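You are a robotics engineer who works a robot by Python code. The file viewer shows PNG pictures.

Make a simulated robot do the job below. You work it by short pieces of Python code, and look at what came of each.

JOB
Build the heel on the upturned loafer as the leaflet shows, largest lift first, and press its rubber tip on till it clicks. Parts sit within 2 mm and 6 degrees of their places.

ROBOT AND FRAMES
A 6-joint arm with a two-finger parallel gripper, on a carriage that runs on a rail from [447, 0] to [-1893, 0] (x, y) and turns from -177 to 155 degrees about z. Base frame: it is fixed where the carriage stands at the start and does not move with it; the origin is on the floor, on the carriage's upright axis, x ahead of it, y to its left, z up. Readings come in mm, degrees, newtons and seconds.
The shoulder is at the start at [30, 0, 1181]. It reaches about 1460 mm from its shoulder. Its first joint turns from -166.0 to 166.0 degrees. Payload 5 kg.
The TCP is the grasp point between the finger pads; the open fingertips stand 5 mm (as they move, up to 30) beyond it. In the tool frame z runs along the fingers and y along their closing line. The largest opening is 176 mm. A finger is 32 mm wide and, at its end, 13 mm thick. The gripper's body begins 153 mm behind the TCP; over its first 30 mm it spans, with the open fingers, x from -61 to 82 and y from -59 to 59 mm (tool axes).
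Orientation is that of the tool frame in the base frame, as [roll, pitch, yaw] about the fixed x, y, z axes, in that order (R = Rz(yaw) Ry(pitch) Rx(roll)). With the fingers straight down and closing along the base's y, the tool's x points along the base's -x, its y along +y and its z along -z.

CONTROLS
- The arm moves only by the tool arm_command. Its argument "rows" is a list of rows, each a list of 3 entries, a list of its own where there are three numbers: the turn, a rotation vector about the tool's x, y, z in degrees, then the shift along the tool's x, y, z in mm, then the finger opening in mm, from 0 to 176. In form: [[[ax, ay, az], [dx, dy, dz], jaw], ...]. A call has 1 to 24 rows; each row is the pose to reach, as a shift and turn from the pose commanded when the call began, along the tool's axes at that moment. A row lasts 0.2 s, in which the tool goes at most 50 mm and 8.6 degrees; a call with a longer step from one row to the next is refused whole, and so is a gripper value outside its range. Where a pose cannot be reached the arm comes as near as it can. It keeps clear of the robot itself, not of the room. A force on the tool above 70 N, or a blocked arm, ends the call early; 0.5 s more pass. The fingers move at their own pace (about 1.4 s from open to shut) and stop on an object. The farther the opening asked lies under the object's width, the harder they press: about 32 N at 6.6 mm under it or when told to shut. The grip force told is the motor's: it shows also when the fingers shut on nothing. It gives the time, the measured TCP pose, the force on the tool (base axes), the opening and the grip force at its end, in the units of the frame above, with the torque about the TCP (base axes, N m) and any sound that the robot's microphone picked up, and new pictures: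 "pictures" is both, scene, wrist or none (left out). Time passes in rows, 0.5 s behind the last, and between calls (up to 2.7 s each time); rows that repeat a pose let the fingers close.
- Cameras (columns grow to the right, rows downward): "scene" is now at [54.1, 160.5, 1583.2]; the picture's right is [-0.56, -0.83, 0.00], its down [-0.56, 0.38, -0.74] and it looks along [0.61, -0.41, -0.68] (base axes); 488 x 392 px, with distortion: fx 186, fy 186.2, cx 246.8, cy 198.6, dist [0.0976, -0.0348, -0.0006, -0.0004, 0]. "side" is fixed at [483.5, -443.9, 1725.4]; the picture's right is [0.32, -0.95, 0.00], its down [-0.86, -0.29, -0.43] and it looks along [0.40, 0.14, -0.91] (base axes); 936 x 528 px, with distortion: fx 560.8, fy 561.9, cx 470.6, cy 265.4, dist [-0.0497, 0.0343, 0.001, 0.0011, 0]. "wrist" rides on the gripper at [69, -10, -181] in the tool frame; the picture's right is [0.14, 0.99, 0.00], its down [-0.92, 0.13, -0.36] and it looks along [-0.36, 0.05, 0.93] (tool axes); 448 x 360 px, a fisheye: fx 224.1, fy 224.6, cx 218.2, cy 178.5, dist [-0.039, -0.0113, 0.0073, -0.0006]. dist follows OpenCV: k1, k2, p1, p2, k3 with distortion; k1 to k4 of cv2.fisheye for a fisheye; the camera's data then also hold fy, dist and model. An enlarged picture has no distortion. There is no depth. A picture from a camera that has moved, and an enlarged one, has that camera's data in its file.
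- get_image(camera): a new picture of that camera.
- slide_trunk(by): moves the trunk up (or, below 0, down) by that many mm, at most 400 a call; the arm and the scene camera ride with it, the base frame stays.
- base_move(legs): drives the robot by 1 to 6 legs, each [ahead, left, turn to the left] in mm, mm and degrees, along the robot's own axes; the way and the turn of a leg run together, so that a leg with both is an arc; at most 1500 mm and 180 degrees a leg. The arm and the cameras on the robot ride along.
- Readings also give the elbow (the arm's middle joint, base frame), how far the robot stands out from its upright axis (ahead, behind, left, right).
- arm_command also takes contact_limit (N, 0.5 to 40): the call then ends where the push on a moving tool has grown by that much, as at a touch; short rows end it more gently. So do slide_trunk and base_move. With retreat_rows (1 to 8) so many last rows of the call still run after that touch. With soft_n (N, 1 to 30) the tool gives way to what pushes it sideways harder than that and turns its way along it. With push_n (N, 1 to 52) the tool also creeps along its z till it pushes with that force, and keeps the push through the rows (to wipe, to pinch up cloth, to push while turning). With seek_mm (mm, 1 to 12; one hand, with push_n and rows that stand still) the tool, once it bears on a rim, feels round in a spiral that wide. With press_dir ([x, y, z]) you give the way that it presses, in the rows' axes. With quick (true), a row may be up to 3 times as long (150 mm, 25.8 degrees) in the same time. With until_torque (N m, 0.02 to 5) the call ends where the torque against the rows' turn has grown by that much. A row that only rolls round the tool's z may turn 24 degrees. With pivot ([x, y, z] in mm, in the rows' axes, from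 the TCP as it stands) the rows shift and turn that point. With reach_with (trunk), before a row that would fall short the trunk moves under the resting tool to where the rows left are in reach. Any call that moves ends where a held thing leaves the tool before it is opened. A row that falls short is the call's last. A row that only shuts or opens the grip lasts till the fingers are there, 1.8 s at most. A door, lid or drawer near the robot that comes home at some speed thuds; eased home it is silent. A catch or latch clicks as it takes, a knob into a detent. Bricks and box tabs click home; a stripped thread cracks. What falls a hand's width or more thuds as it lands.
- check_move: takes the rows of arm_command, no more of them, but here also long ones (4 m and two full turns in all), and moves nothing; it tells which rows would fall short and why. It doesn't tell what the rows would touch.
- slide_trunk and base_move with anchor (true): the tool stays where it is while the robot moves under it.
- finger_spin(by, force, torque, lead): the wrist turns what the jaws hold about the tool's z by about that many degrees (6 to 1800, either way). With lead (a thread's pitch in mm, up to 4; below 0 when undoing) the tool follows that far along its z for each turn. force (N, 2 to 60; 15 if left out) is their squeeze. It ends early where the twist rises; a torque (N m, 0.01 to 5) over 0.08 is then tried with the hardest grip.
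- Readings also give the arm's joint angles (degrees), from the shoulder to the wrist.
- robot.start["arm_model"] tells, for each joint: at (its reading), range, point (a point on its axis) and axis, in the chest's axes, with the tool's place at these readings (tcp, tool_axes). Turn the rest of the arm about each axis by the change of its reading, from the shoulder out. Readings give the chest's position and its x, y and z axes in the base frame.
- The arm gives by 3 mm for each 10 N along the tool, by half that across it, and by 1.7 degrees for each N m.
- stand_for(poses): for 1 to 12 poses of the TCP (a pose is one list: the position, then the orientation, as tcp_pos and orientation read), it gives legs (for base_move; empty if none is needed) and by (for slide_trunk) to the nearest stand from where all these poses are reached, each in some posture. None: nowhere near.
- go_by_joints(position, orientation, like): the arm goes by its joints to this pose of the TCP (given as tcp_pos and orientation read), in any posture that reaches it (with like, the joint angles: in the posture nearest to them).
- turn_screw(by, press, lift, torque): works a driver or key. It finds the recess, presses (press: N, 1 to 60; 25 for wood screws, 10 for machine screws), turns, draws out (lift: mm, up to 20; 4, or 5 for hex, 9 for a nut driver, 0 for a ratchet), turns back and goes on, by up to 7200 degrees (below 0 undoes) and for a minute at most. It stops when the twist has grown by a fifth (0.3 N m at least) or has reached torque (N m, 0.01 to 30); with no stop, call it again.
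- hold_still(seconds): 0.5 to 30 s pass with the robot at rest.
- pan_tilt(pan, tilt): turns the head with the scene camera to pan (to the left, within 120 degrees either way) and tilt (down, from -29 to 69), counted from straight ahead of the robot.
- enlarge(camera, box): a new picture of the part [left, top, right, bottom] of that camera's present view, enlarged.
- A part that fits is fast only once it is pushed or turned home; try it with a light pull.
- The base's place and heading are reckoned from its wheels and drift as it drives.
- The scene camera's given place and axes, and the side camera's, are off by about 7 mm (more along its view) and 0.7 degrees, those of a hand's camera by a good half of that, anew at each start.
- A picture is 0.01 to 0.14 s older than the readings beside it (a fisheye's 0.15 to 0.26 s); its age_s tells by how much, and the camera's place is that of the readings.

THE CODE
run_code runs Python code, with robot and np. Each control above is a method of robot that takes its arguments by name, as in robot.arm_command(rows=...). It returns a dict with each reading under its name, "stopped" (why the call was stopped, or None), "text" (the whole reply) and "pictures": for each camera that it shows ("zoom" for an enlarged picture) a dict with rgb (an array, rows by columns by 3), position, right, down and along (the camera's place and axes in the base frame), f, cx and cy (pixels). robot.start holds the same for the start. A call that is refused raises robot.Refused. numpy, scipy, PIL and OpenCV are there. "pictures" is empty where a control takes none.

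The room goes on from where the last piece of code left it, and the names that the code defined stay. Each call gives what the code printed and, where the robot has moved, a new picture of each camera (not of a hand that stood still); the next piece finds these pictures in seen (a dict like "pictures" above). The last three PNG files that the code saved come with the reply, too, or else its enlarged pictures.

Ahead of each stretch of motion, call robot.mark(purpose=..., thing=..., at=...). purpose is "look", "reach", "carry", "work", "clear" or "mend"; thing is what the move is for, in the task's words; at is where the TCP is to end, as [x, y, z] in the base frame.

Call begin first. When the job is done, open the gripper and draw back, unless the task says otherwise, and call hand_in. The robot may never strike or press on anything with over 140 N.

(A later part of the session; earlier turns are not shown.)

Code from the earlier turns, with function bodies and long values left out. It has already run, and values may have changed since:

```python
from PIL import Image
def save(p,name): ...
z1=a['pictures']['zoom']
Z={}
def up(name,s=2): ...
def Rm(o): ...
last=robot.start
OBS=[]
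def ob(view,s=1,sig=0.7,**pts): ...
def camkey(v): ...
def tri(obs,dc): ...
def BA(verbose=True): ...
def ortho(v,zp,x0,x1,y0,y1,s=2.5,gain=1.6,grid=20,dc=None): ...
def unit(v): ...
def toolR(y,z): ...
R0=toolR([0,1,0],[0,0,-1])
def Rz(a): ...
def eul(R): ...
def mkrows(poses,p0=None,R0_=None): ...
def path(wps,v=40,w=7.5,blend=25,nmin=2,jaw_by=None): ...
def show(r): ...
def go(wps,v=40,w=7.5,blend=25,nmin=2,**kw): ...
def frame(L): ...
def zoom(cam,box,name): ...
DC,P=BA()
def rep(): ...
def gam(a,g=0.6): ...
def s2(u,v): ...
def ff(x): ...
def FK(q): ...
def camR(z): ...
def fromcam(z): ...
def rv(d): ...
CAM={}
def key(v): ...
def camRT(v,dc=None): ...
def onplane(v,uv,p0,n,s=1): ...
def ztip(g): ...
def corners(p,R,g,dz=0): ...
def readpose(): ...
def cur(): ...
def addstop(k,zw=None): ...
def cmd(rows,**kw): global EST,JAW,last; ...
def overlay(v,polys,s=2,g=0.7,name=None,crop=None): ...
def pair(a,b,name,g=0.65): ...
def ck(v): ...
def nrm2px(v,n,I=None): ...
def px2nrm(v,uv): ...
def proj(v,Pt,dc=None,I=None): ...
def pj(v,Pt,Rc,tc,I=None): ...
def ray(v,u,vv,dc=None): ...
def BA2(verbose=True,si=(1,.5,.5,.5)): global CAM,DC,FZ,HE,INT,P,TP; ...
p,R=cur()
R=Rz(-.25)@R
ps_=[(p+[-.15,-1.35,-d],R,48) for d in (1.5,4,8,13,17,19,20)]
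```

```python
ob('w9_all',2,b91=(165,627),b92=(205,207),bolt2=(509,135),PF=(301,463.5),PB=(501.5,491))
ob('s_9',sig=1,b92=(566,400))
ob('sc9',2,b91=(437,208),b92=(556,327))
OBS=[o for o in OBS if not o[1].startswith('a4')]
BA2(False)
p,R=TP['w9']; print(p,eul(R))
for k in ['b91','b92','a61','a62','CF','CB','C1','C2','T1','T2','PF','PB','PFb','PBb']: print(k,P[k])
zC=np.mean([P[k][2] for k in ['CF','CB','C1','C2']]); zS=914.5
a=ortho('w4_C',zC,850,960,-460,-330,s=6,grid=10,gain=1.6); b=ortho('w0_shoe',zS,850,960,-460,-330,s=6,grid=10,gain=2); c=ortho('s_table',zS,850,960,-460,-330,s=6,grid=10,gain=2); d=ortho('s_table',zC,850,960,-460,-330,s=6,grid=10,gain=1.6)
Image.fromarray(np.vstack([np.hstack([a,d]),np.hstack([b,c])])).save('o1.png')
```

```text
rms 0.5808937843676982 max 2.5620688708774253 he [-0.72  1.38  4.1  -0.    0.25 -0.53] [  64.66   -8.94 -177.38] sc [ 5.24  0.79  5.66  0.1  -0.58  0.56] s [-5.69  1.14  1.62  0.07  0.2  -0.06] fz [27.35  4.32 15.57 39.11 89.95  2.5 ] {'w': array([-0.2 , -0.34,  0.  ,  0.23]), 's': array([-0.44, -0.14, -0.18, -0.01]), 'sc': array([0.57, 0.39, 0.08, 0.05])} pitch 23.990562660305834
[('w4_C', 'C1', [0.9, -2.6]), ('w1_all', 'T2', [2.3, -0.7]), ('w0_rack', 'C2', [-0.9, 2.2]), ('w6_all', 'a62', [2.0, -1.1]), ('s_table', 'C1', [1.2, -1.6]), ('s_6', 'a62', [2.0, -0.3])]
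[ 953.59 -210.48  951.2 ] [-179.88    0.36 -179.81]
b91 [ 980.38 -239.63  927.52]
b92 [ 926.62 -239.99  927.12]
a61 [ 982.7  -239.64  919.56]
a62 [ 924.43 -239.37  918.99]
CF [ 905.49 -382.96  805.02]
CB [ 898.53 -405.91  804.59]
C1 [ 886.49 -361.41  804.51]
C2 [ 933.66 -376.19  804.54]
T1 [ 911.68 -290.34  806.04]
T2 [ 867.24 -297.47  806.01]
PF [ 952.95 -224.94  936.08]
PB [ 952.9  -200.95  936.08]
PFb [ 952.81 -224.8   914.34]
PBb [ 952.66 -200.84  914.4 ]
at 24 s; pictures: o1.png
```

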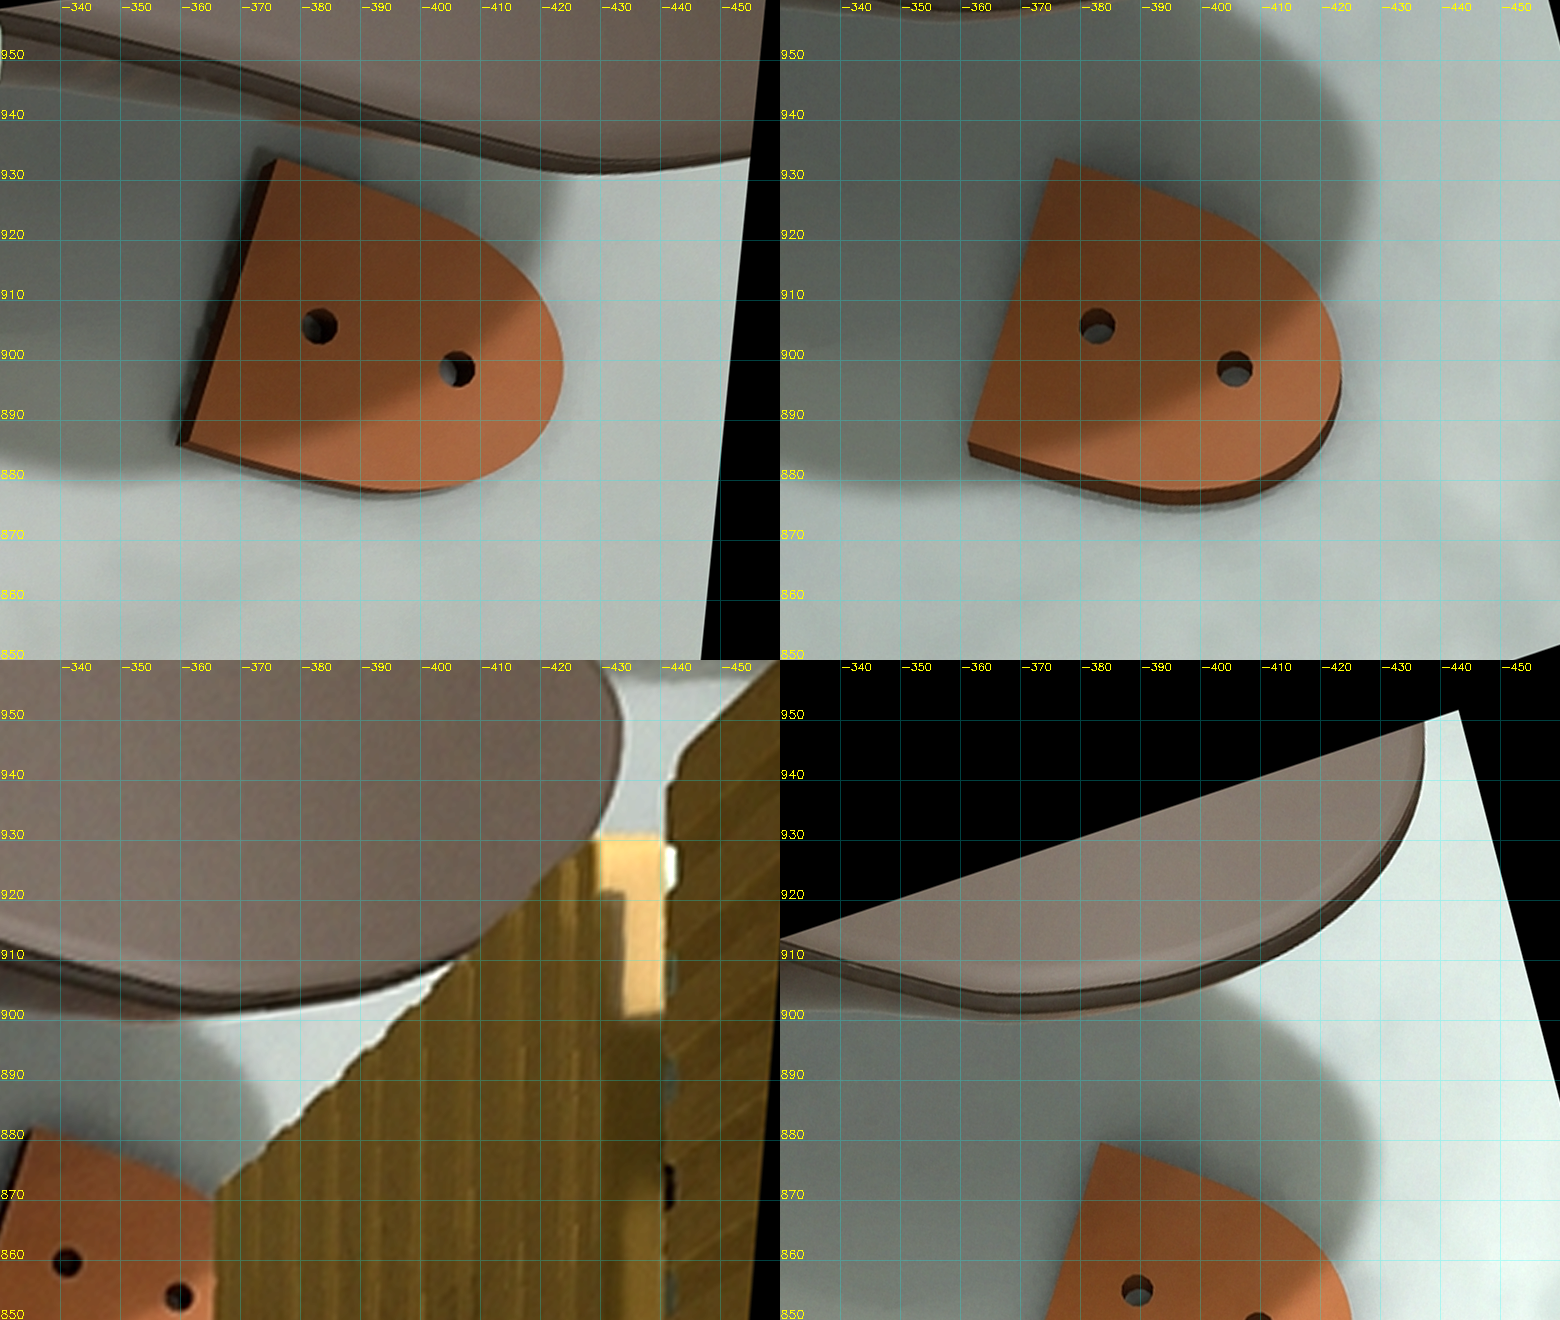

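```python
EST=(np.array([953.7,-210.6,950.2]),TP['w9'][1]); p,R=cur()
robot.mark(purpose='clear',thing='middle lift',at=(p+[0,0,30]).tolist())
cmd(mkrows([(p,R,72),(p+[0,0,8],R,74),(p+[0,0,30],R,74)]))
aC=13.; uC=np.array([np.cos(np.radians(aC)),np.sin(np.radians(aC)),0]); yC=np.array([-uC[1],uC[0],0])
RC=Rz(aC)@R0
gC=P['C1']-32.1*yC-6.5*uC; gC[2]=804.6+23.9
print(gC)
robot.mark(purpose='reach',thing='smallest lift',at=gC.tolist())
go([(gC-18*uC+[0,12,140],RC,74),(gC-14*uC+[0,0,80],RC,74),(gC-5*uC+[0,0,22],RC,74)],v=32,w=8,blend=22)
```

```text
{'time': 25.7, 'tcp_pos': [955.3, -209.4, 981.9], 'orientation': [-179.8, 0.4, 179.7], 'ft_force': [0.3, 0.0, -1.4], 'wrist_torque': [0.03, 0.03, -0.01], 'finger_gap': 72.4, 'finger_force': 0.0, 'joint angles': [12.8, 51.5, 0.0, 74.0, -0.1, 54.1, -12.4], 'stopped': None}
EST [ 953.7 -210.6  980.2] [-179.88    0.36 -179.81]
[ 887.38 -394.15  828.5 ]
{'time': 28.5, 'tcp_pos': [881.5, -395.3, 849.5], 'orientation': [179.9, -0.3, -167.5], 'ft_force': [0.1, -1.5, -0.7], 'wrist_torque': [0.0, -0.01, 0.03], 'finger_gap': 72.4, 'finger_force': 0.0, 'joint angles': [24.9, 58.3, 0.0, 76.8, -0.2, 45.2, -37.3], 'stopped': None}
EST [ 882.51 -395.28  850.5 ] [-180.    0. -167.]
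at 28 s; pictures: scene, wrist, side
```

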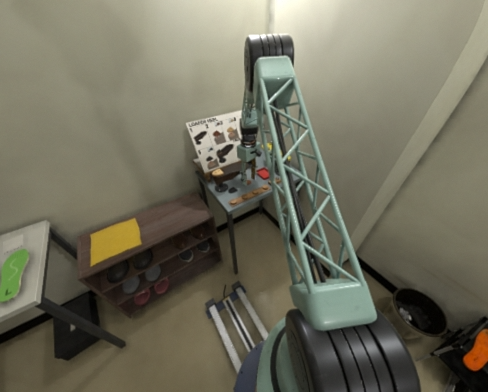

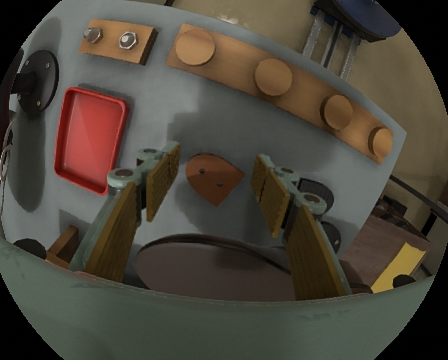

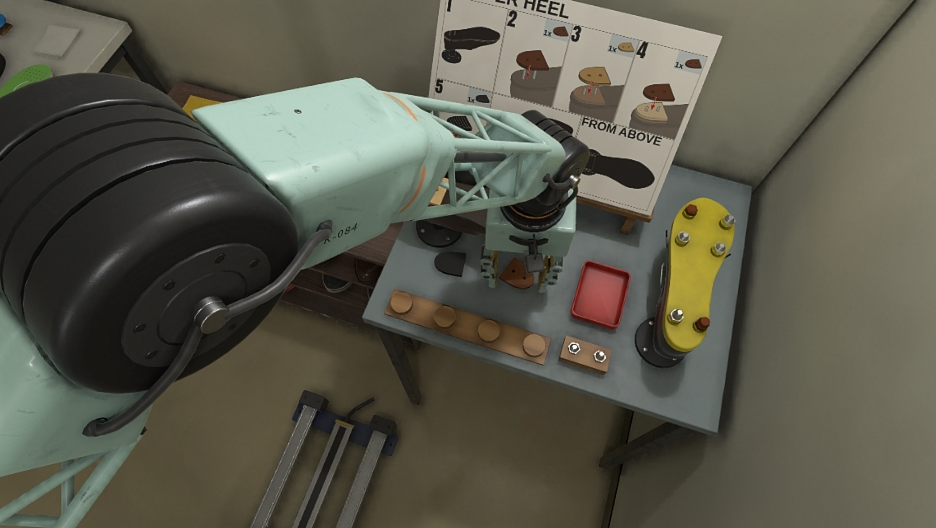

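```python
zoom('wrist',[160,115,280,235],'w10_all'); Image.fromarray(gam(Z['w10_all']['rgb'],.7)).resize((896,896),Image.LANCZOS).save('w10_all.png')
addstop('w10',Z['w10_all'])
zoom('side',[395,168,467,216],'s_10'); Image.fromarray(gam(Z['s_10']['rgb'],.7)).save('s_10.png')
zoom('scene',[220,155,270,195],'sc10'); up('sc10')
```

```text
w10_all 3.52 times; it has an f, cx and cy of its own (448, 448, 3) 789.0 216.6 237.5
stop w10 [ 880.99 -396.29  849.79] [ 179.91   -0.34 -167.48] [array([ 880.95, -395.89,  849.6 ]), array([ 881.5, -395.3,  849.5]), array([ 880.53, -397.67,  850.26])] est [ 882.51 -395.28  850.5 ] [-180.    0. -167.]
s_10 10.92 times; it has an f, cx and cy of its own (526, 936, 3) 6126.3 901.9 1064.8
sc10 9.78 times; it has an f, cx and cy of its own (392, 488, 3) 1818.8 261.2 425.0
at 28 s; pictures: w10_all.png, s_10.png, sc10.png
```

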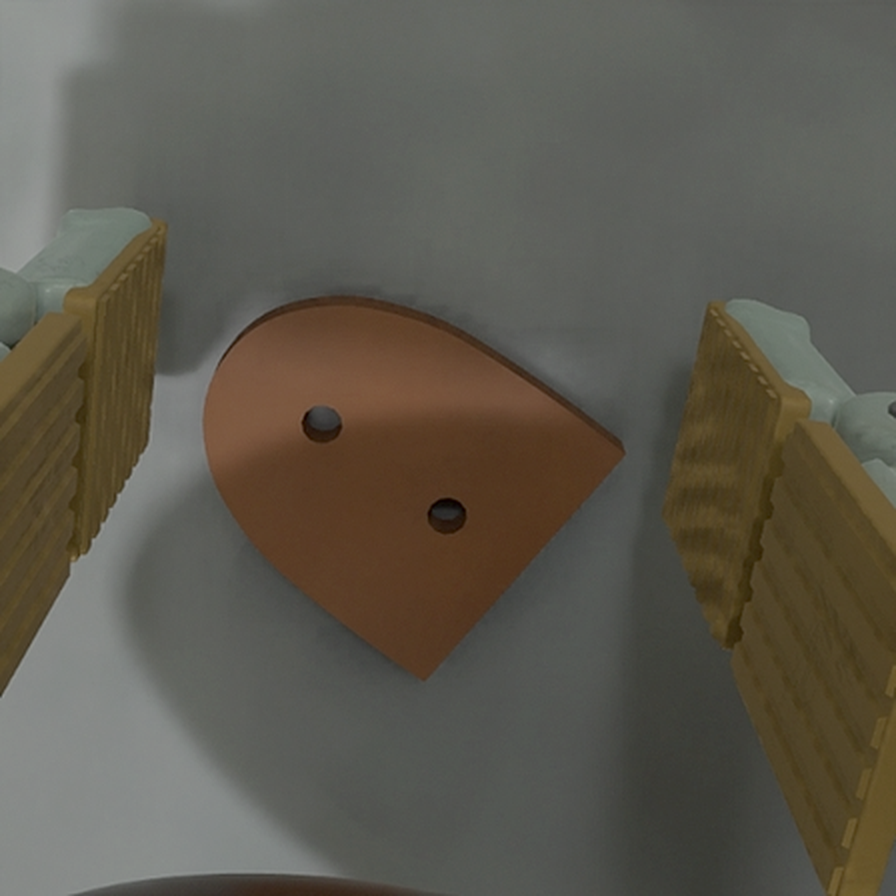

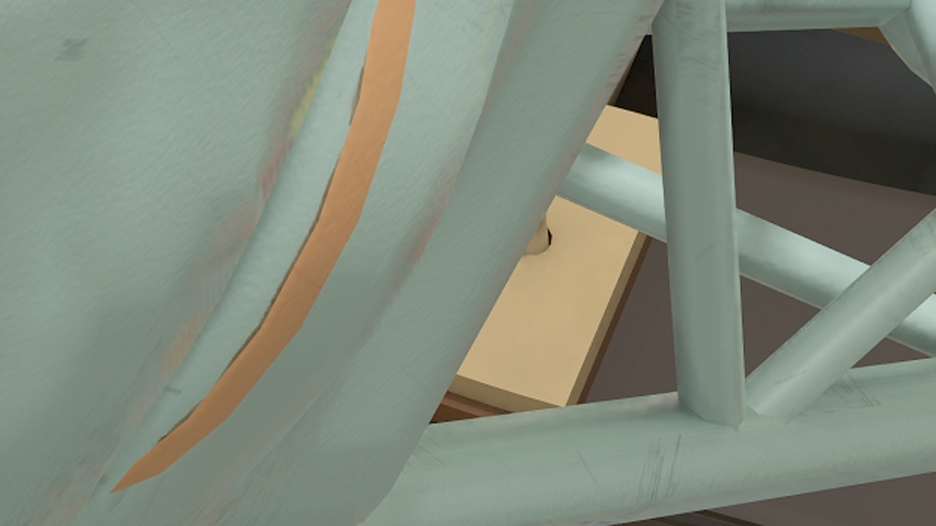

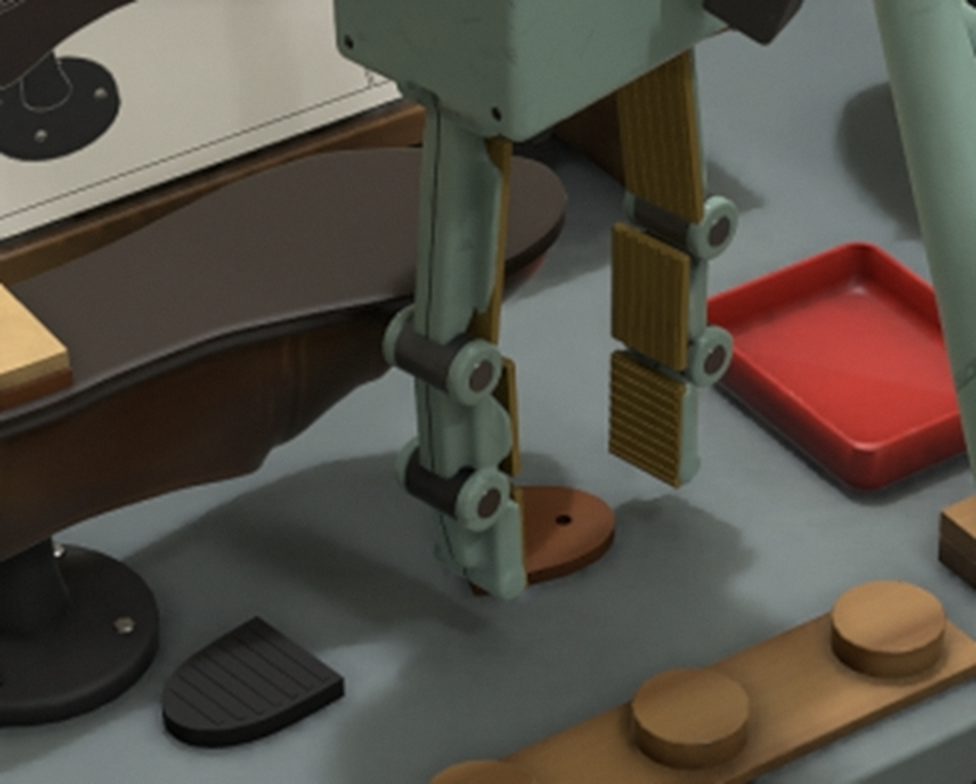

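```python
ob('w10_all',2,CF=(447,516),CB=(322,423.5),C1=(625,455),C2=(425,681))
BA2(False)
p,R=TP['w10']; print(p,eul(R))
for k in ['CF','CB','C1','C2']: print(k,P[k],R.T@(P[k]-p))
zC=np.mean([P[k][2] for k in ['CF','CB','C1','C2']])
for uv in [(213,374),(206,397),(203,420),(205,445),(211,470)]: print(R.T@(onplane('w10_all',uv,[0,0,zC],[0,0,1],2)-p))
for uv in [(100,891),(260,875),(400,891)]: print('sole',onplane('w10_all',uv,[0,0,905],[0,0,1],2))
for th in (5,5.5,6): print(th,proj('s_table',P['C1']-[0,0,th],CAM),(proj('w4_C',P['C2']-[0,0,th],CAM)+.5)*2-.5)
overlay('sc10',corners(p,R,72.4))
zoom('side',[470,245,570,305],'s_10f'); overlay('s_10f',corners(p,R,72.4)+[[P['C1']],[P['C1']-[0,0,6]]],s=2)
```

```text
rms 0.577523747455199 max 2.2937251925818765 he [-0.74  1.39  4.04 -0.01  0.27 -0.53] [  64.67   -8.96 -177.44] sc [ 5.35  0.46  5.6   0.08 -0.59  0.57] s [-5.49  1.05  1.49  0.07  0.18 -0.05] fz [27.37  4.32 15.57 39.12 89.97  2.5 ] {'w': array([-0.17, -0.31,  0.01,  0.22]), 's': array([-0.4 , -0.16, -0.19, -0.01]), 'sc': array([0.59, 0.39, 0.07, 0.04])} pitch 23.98846379896146
[('s_table', 'C1', [1.5, -2.0]), ('w1_all', 'T2', [2.3, -0.8]), ('w4_C', 'C1', [0.8, -2.2]), ('w6_all', 'a62', [2.0, -1.1]), ('w0_rack', 'C2', [-0.8, 2.1]), ('s_6', 'a62', [2.0, -0.3])]
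[ 881.   -396.37  850.01] [ 179.91   -0.34 -167.47]
CF [ 905.53 -382.94  804.81] [-27.12   7.72  45.06]
CB [ 898.48 -405.87  804.47] [-15.26 -13.14  45.43]
C1 [ 886.59 -361.39  804.4 ] [-13.3   32.86  45.59]
C2 [ 933.6  -376.08  804.44] [-56.01   8.33  45.26]
[ -9.79 -30.04  45.38]
[-13.5  -30.72  45.36]
[-17.17 -30.81  45.34]
[-21.09 -30.13  45.31]
[-24.97 -28.84  45.29]
sole [ 914.05 -415.72  905.  ]
sole [ 907.11 -402.43  905.  ]
sole [ 904.15 -389.72  905.  ]
5 [525.13 314.98] [545.53 688.47]
5.5 [525.04 315.71] [546.94 687.86]
6 [524.95 316.45] [548.35 687.25]
s_10f 8.77 times; it has an f, cx and cy of its own (526, 936, 3) 4917.9 34.3 179.0
at 28 s; pictures: sc10_o.png, s_10f.png, s_10f_o.png
```

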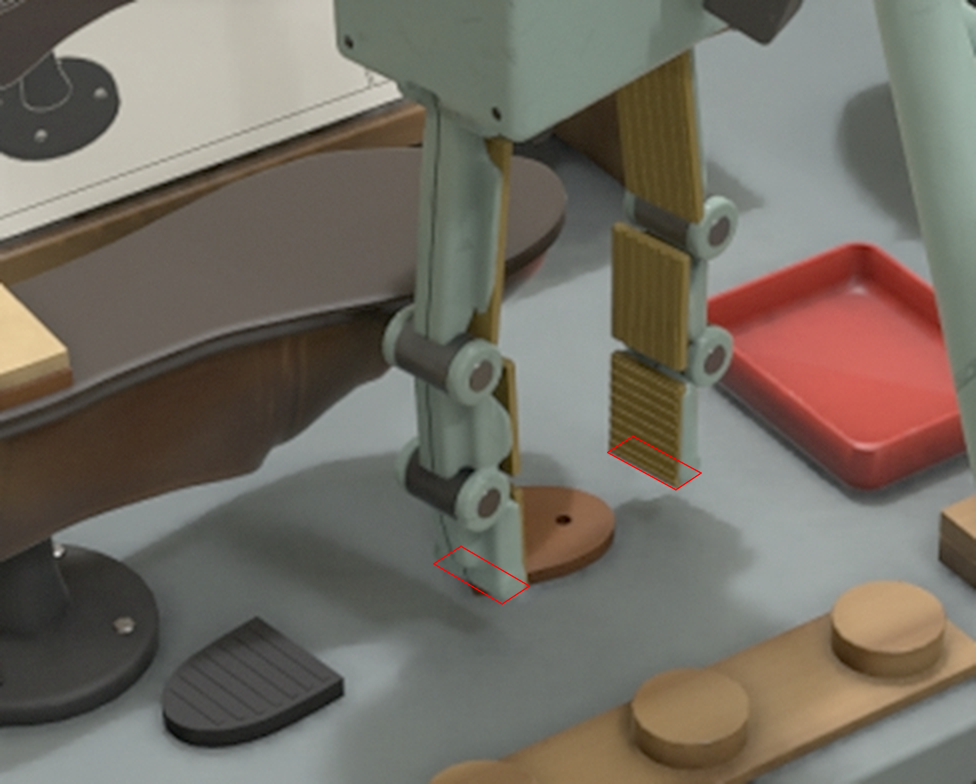

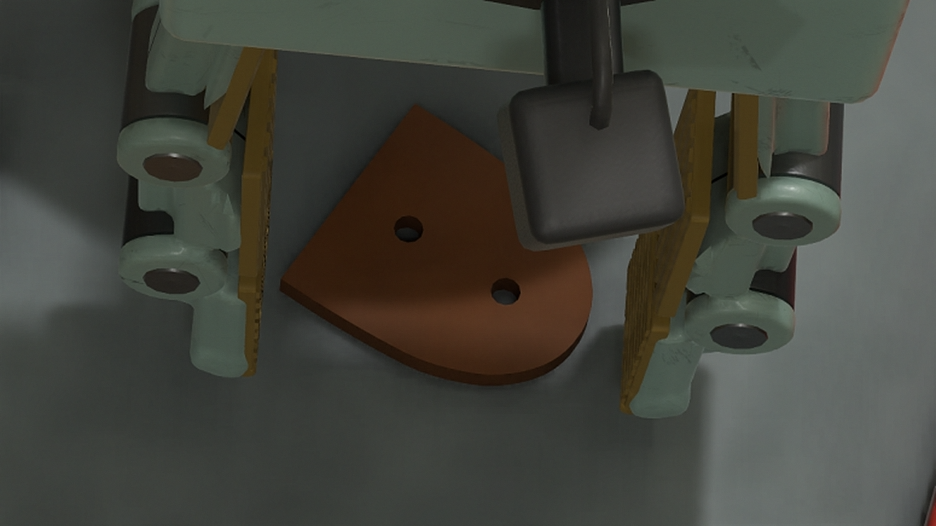

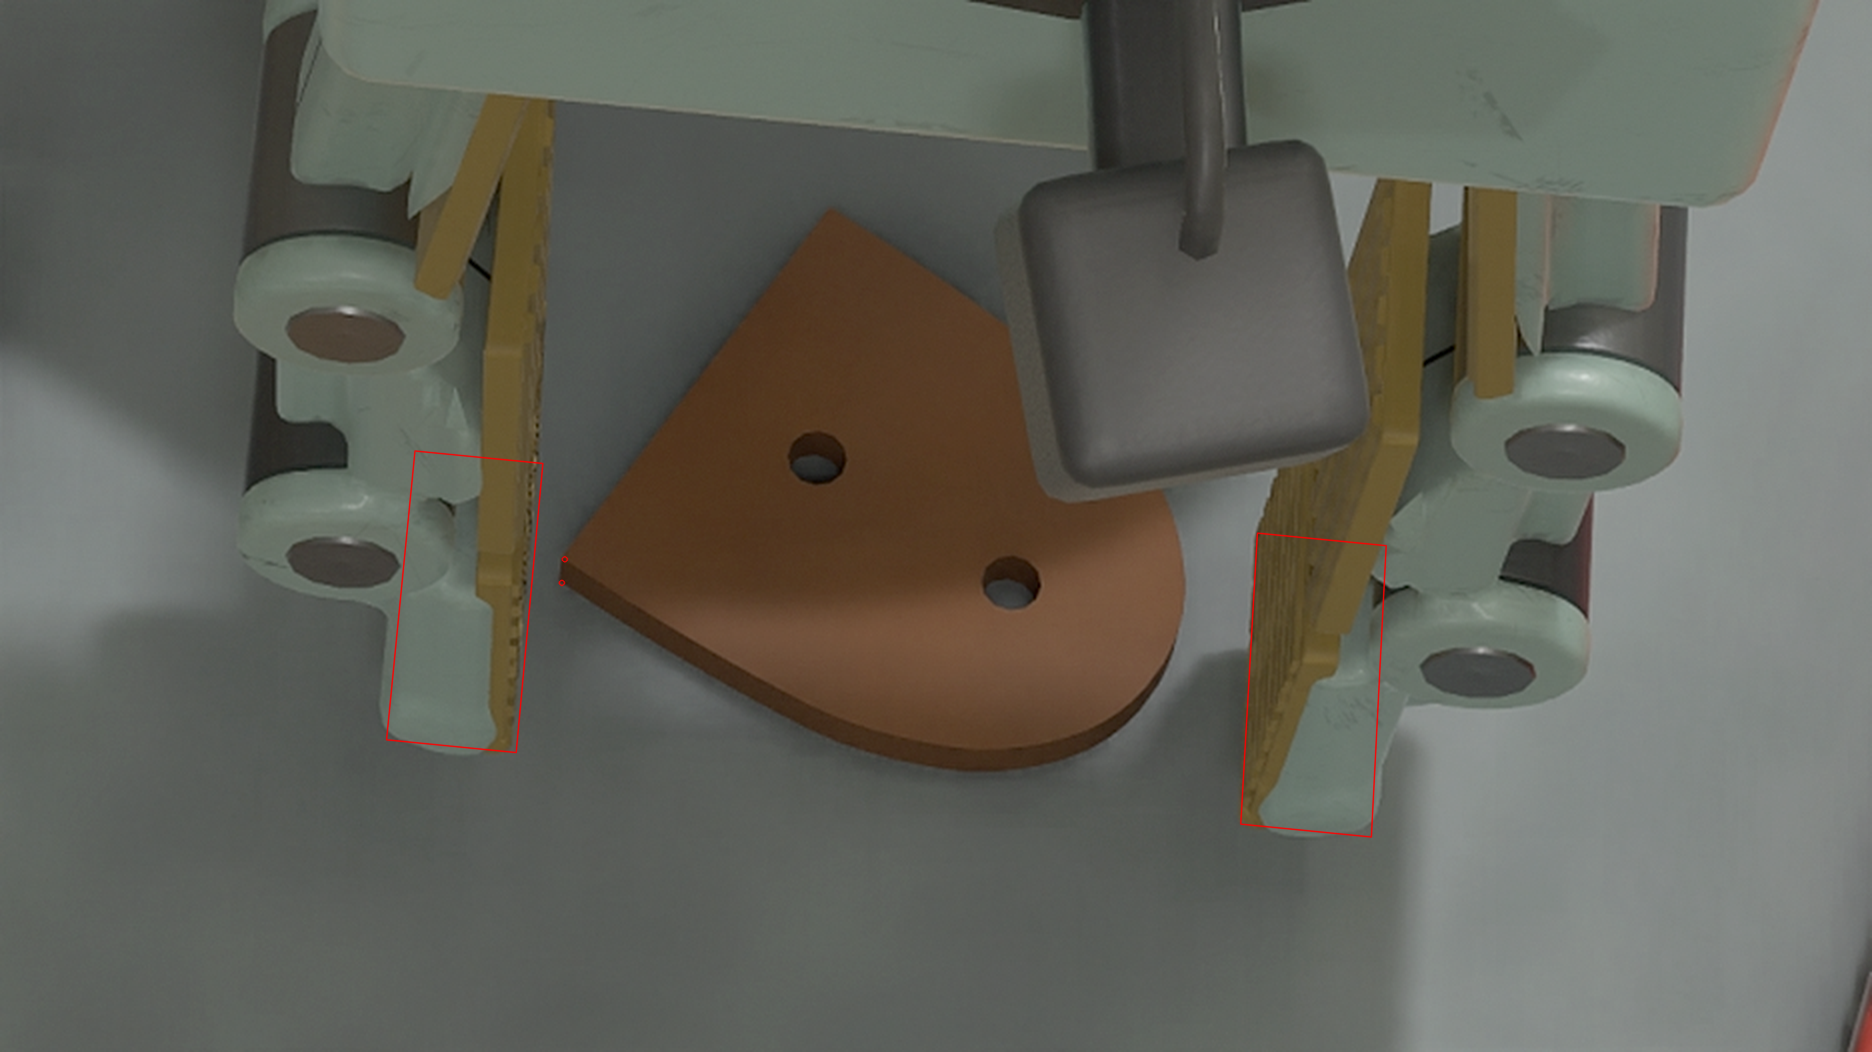

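```python
EST=TP['w10']
cmd([[[0,0,0],[-3,.5,4],74],[[0,0,0],[-6,1,10],74],[[0,0,0],[-7,1,16],74],[[0,0,0],[-7,1,19.5],74],[[0,0,0],[-7,1,21.4],74]],contact_limit=4)
```

```text
{'time': 30.1, 'tcp_pos': [887.2, -392.9, 829.8], 'orientation': [179.9, -0.3, -167.3], 'ft_force': [0.5, -0.7, 0.1], 'wrist_torque': [0.06, 0.01, -0.01], 'finger_gap': 72.4, 'finger_force': 0.1, 'joint angles': [24.6, 59.9, 0.0, 76.0, -0.2, 44.4, -37.0], 'stopped': None}
EST [ 887.49 -393.87  828.57] [ 179.91   -0.34 -167.47]
at 30 s; pictures: scene, wrist, side
```

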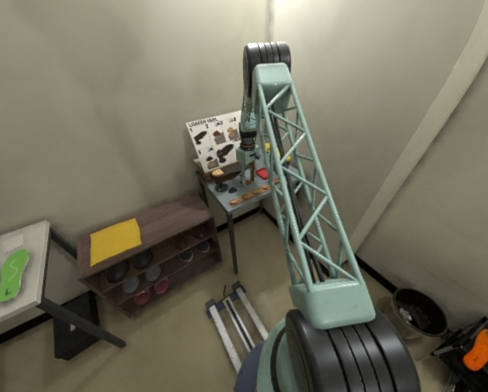

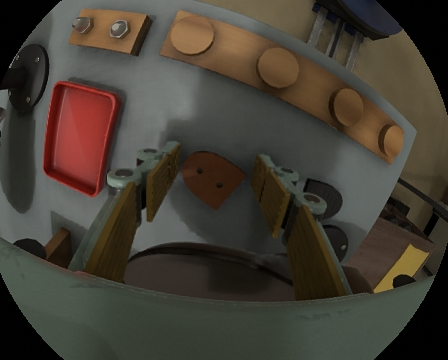

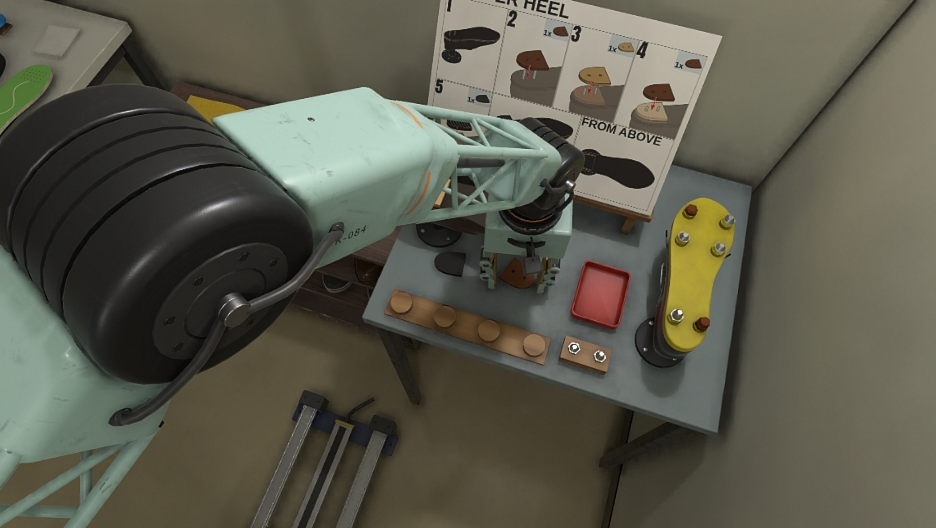

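```python
def wz(name,box=[160,115,280,235],g=.7):
    zoom('wrist',box,name); Image.fromarray(gam(Z[name]['rgb'],g)).resize((896,896),Image.LANCZOS).save(name+'.png')
def sz(name,box,g=.7):
    zoom('side',box,name); Image.fromarray(gam(Z[name]['rgb'],g)).save(name+'.png')
def cz(name,box,g=.8):
    zoom('scene',box,name); Image.fromarray(gam(Z[name]['rgb'],g)).resize((976,784),Image.LANCZOS).save(name+'.png')
wz('w11_all'); addstop('w11',Z['w11_all']); cz('sc11',[230,168,262,194]); sz('s_11',[470,245,570,305])
```

```text
w11_all 3.52 times; it has an f, cx and cy of its own (448, 448, 3) 789.0 216.6 237.5
stop w11 [ 886.73 -393.88  829.22] [ 179.98   -0.32 -167.37] [array([ 886.64, -393.08,  828.34]), array([ 887.2, -392.9,  829.8]), array([ 886.35, -395.66,  829.51])] est [ 887.49 -393.87  828.57] [ 179.91   -0.34 -167.47]
sc11 14.46 times; it has an f, cx and cy of its own (392, 488, 3) 2690.0 255.5 449.4
s_11 8.77 times; it has an f, cx and cy of its own (526, 936, 3) 4917.9 34.3 179.0
at 30 s; pictures: w11_all.png, sc11.png, s_11.png
```

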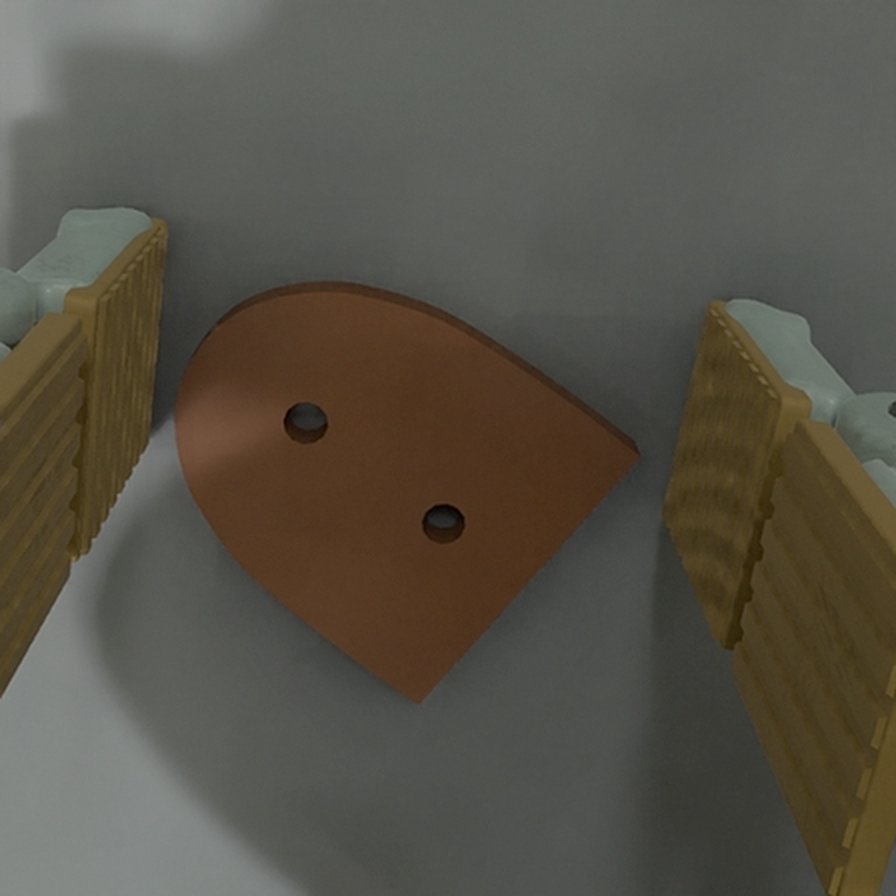

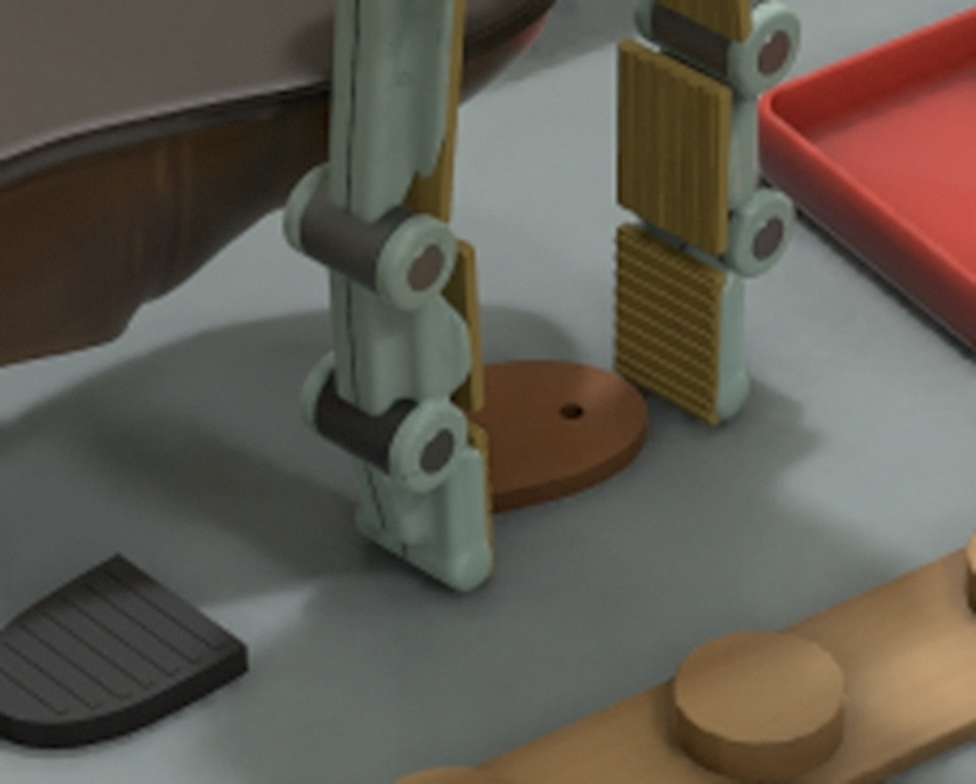

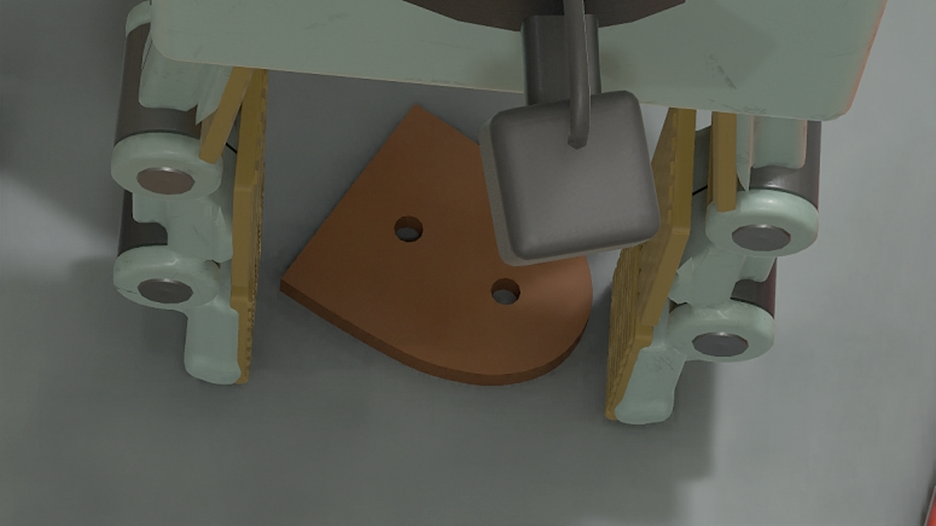

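```python
ob('w11_all',2,CF=(443.5,523.5),CB=(306,423),C1=(640,456),C2=(421,704))
BA2(False)
p,R=TP['w11']; print(p,eul(R))
q=np.array([R.T@(P[k]-p) for k in ['CF','CB','C1','C2']]); print(q)
dz=float(np.clip(q[:,2].mean()-23.9,0,1.5)); dy=float(np.clip(q[2,1]-31.85,-1,1)); print(dy,dz)
EST=TP['w11']
cmd([[[0,0,0],[0,dy,dz],68],[[0,0,0],[0,dy,dz],53]])
```

```text
rms 0.5777830230258366 max 2.2854701762502065 he [-0.73  1.54  3.96  0.01  0.27 -0.5 ] [  64.56   -8.93 -177.57] sc [ 5.04  0.04  5.1   0.06 -0.58  0.57] s [-5.48  0.69  1.19  0.05  0.19 -0.03] fz [27.17  4.2  15.57 39.24 90.05  2.47] {'w': array([-0.23, -0.3 ,  0.02,  0.23]), 's': array([-0.45, -0.15, -0.2 , -0.01]), 'sc': array([0.55, 0.38, 0.06, 0.04])} pitch 24.00171045887982
[('s_table', 'C1', [1.6, -2.0]), ('w1_all', 'T2', [2.3, -0.8]), ('w4_C', 'C1', [0.7, -2.2]), ('w6_all', 'a62', [2.0, -1.1]), ('w0_rack', 'C2', [-0.7, 2.1]), ('s_6', 'a62', [2.0, -0.3])]
[ 887.28 -393.33  829.63] [ 179.97   -0.31 -167.4 ]
[[-20.1    5.96  24.88]
 [ -8.18 -14.87  25.16]
 [ -6.29  31.17  25.27]
 [-48.96   6.67  24.97]]
-0.6757878672489781 1.1702507140604226
{'time': 30.7, 'tcp_pos': [887.7, -395.5, 830.1], 'orientation': [179.9, -0.2, -167.3], 'ft_force': [-0.2, -0.7, 4.2], 'wrist_torque': [0.03, -0.03, -0.02], 'finger_gap': 63.6, 'finger_force': 31.4, 'joint angles': [24.6, 60.0, 0.0, 75.7, -0.2, 44.5, -37.1], 'stopped': None}
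EST [ 887.42 -393.99  828.46] [ 179.97   -0.31 -167.4 ]
at 31 s; pictures: scene, wrist, side
```

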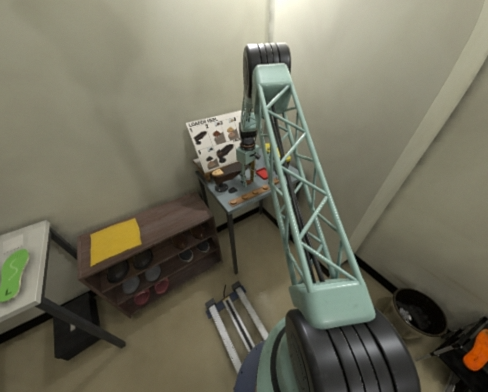

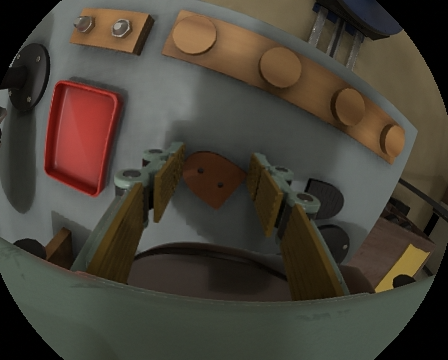

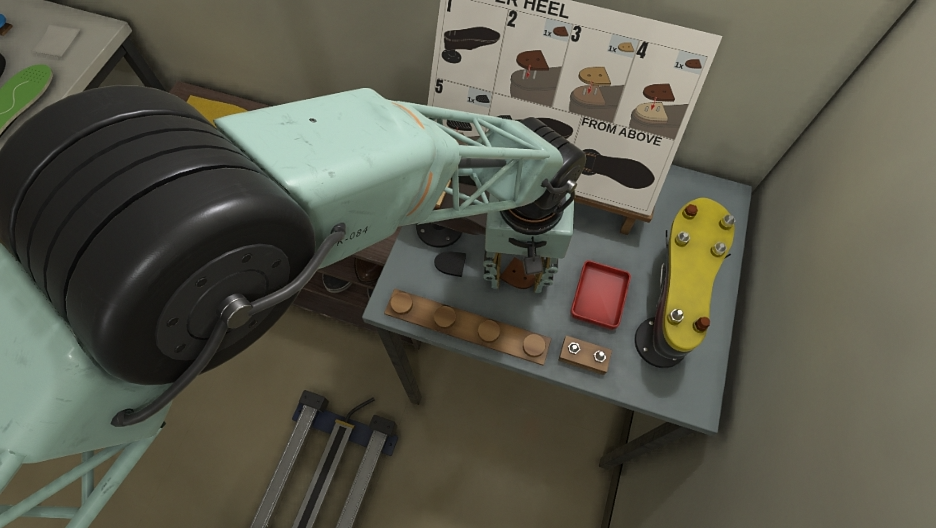

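```python
wz('w12_all'); addstop('w12',Z['w12_all']); cz('sc12',[230,168,262,194]); sz('s_12',[470,245,570,305])
Z['s_leaf']=z1
print('leaflet top right',tri([('s_leaf','',814,83,1),('sc_f','',*s2(876,48),1)],CAM),'bottom right',tri([('s_leaf','',646,492,1),('sc_hand','',*s2(797,696),1)],CAM))
```

```text
w12_all 3.52 times; it has an f, cx and cy of its own (448, 448, 3) 789.0 216.6 237.5
stop w12 [ 887.94 -395.02  829.67] [ 179.96   -0.26 -167.37] [array([ 888.6 , -393.98,  828.57]), array([ 887.7, -395.5,  830.1]), array([ 887.53, -395.6 ,  830.33])] est [ 887.42 -393.99  828.46] [ 179.97   -0.31 -167.4 ]
sc12 14.46 times; it has an f, cx and cy of its own (392, 488, 3) 2690.0 255.5 449.4
s_12 8.77 times; it has an f, cx and cy of its own (526, 936, 3) 4917.9 34.3 179.0
leaflet top right [1190.74 -581.85 1154.29] bottom right [1046.26 -583.29  885.97]
at 31 s; pictures: w12_all.png, sc12.png, s_12.png
```

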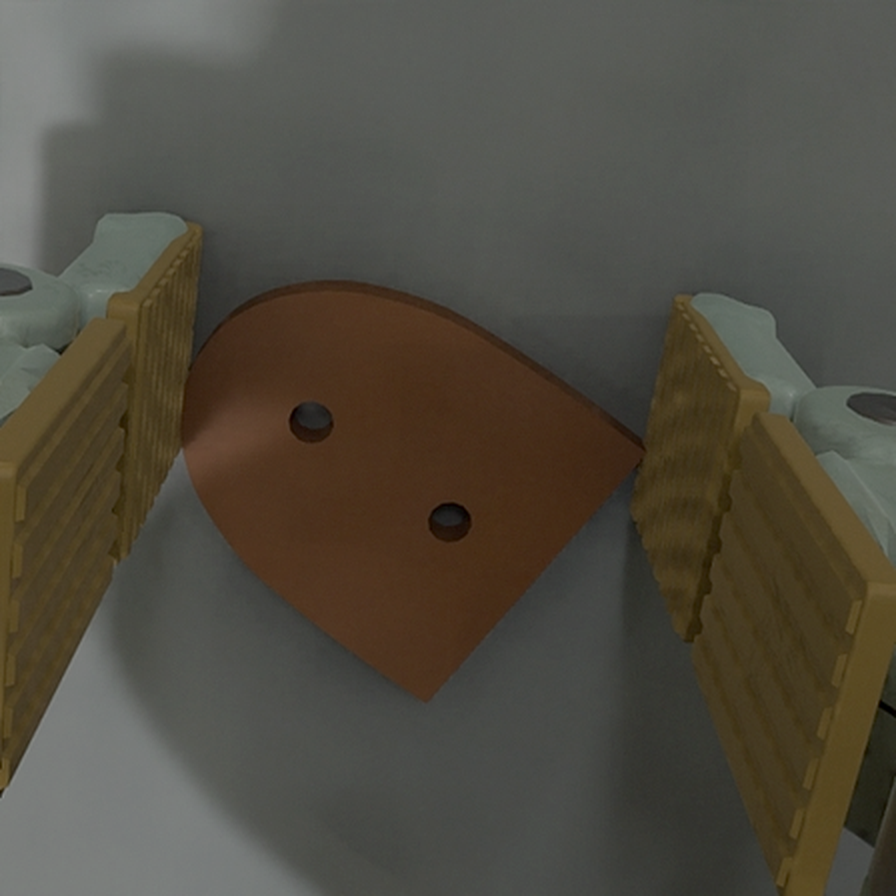

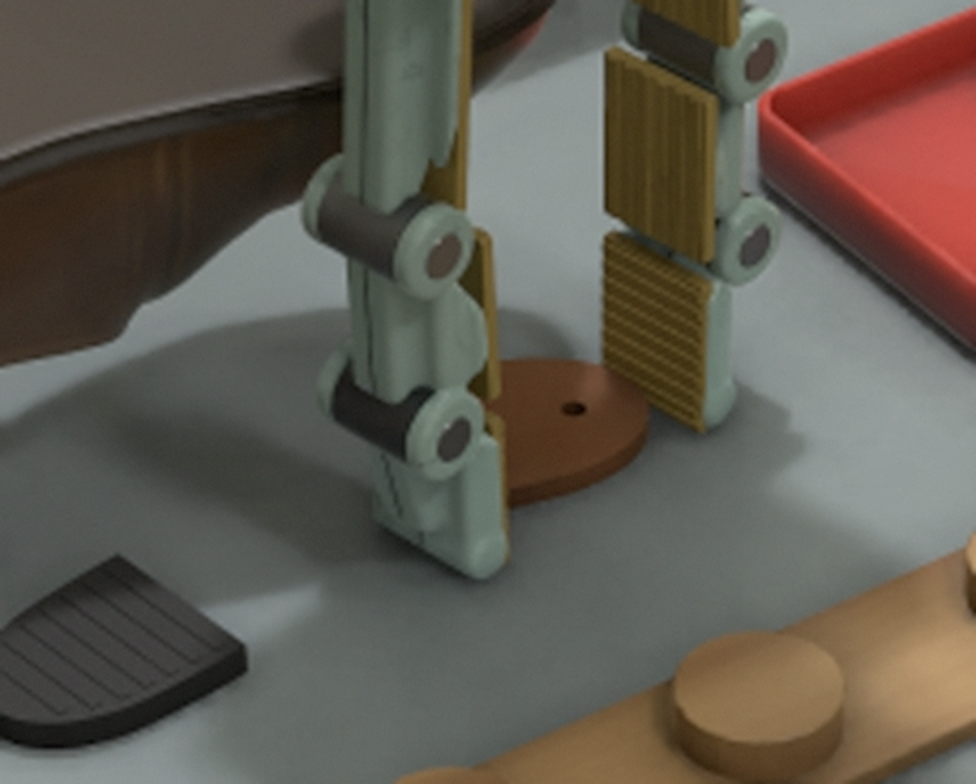

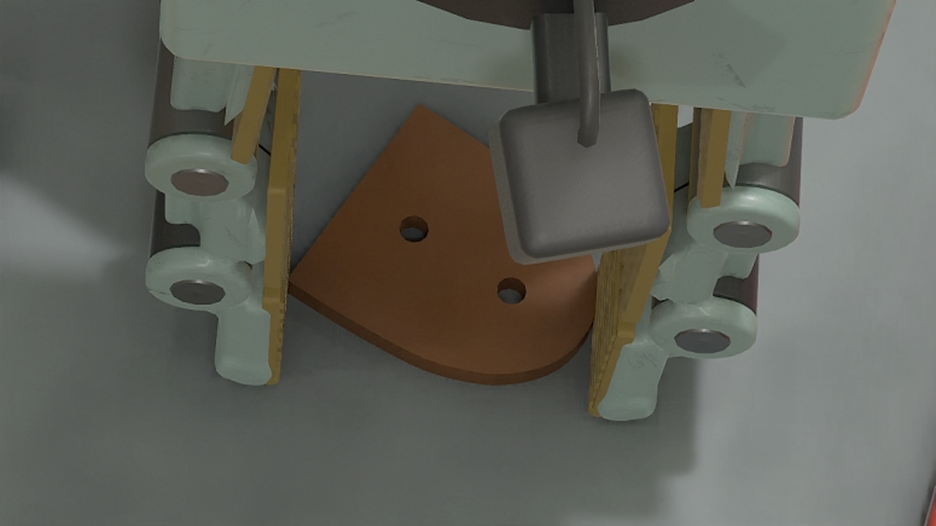

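```python
def intool(v,uv,z,s=2):
    d=HE[0]@np.append(px2nrm(v,((uv[0]+.5)/s-.5,(uv[1]+.5)/s-.5)),1); return HE[1]+d*(z-HE[1][2])/d[2]
F_=intool('w12_all',(450,522),25); B_=intool('w12_all',(311,422),25); c1=intool('w12_all',(645,454),25); c2=intool('w12_all',(428,703),25)
fw=R0@(F_-B_); yaw=(-90-np.degrees(np.arctan2(fw[1],fw[0]))); RP=Rz(yaw)@R0; print(F_,B_,c1,c2,yaw)
pm=(P['PF']+P['PB'])/2; hov=pm+[0,0,9.5]-RP@((F_+B_)/2); print(hov)
p,R=cur(); a0=eul(R)[2]+180
pts=[p+[-3,0,7],p+[-18,0,13],p+[-37,1,18],(834,-391,856),(826,-387,873),(823,-382,893),(823,-375,914),(824,-366,935),(827,-355,954),(833,-342,969),(841,-328,979)]
pts=[np.array(q,float) for q in pts]; e=hov+[-8,-6,13]
for i in range(1,10): t=i/9; q=pts[10]*(1-t)+e*t; q[2]=984; pts.append(q)
pts+=[hov+[-2,-1.5,10],hov+[0,0,6],hov+[0,0,2.5],hov]
inc=np.array([0,3,7]+[8.5]*17+[5,2.5,0,0]); ang=a0+np.cumsum(inc)/inc.sum()*(yaw-a0); print(len(pts),np.diff(ang).min())
ps_=[(q,Rz(a)@R0,53) for q,a in zip(pts,ang)]; ps_[0]=(pts[0],R,53)
rows=mkrows(ps_); t=robot.check_move(rows=rows)['text']; print(t)
if t.startswith('every'):
    robot.mark(purpose='carry',thing='smallest lift',at=(hov-[0,0,14]).tolist())
    cmd(rows)
```

```text
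[-19.75   6.72  25.  ] [ -7.9  -14.25  25.  ] [-5.81 31.67 25.  ] [-48.62   7.88  25.  ] -150.5337069876578
[ 966.85 -209.48  970.53]
24 -8.559352932689805
every row is in reach
{'time': 35.8, 'tcp_pos': [967.6, -209.3, 970.4], 'orientation': [179.8, -0.1, 29.7], 'ft_force': [0.2, -0.3, -0.3], 'wrist_torque': [0.04, -0.05, 0.0], 'finger_gap': 63.6, 'finger_force': 31.5, 'joint angles': [12.6, 53.2, 0.0, 71.5, -0.1, 55.1, 137.8], 'stopped': None}
EST [ 966.85 -209.48  970.53] [180.    -0.    29.47]
at 36 s; pictures: scene, wrist, side
```

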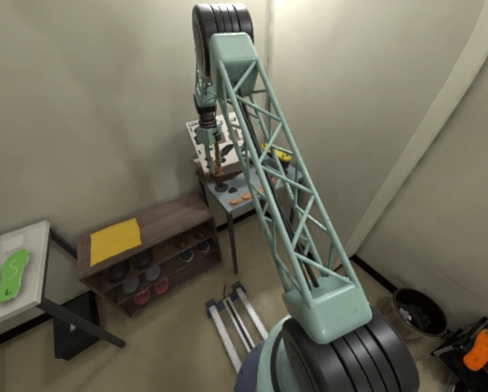

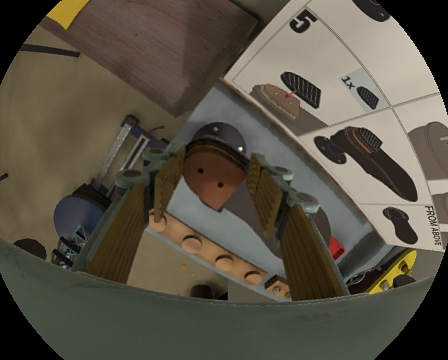

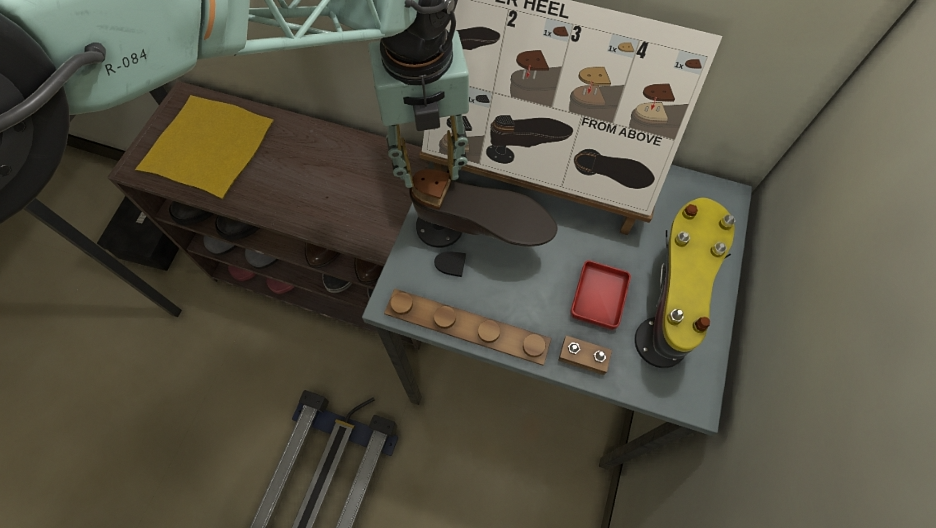

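```python
wz('w13_all'); addstop('w13',Z['w13_all']); cz('sc13',[205,158,237,184]); sz('s_13',[395,160,467,208])
```

```text
w13_all 3.52 times; it has an f, cx and cy of its own (448, 448, 3) 789.0 216.6 237.5
stop w13 [ 967.79 -209.07  970.38] [179.82  -0.13  29.71] [array([ 967.36, -210.04,  970.28]), array([ 967.6, -209.3,  970.4]), array([ 968.42, -207.88,  970.47])] est [ 966.85 -209.48  970.53] [180.    -0.    29.47]
sc13 14.46 times; it has an f, cx and cy of its own (392, 488, 3) 2690.0 615.0 591.9
s_13 10.89 times; it has an f, cx and cy of its own (526, 936, 3) 6105.3 900.9 1149.4
at 36 s; pictures: w13_all.png, sc13.png, s_13.png
```

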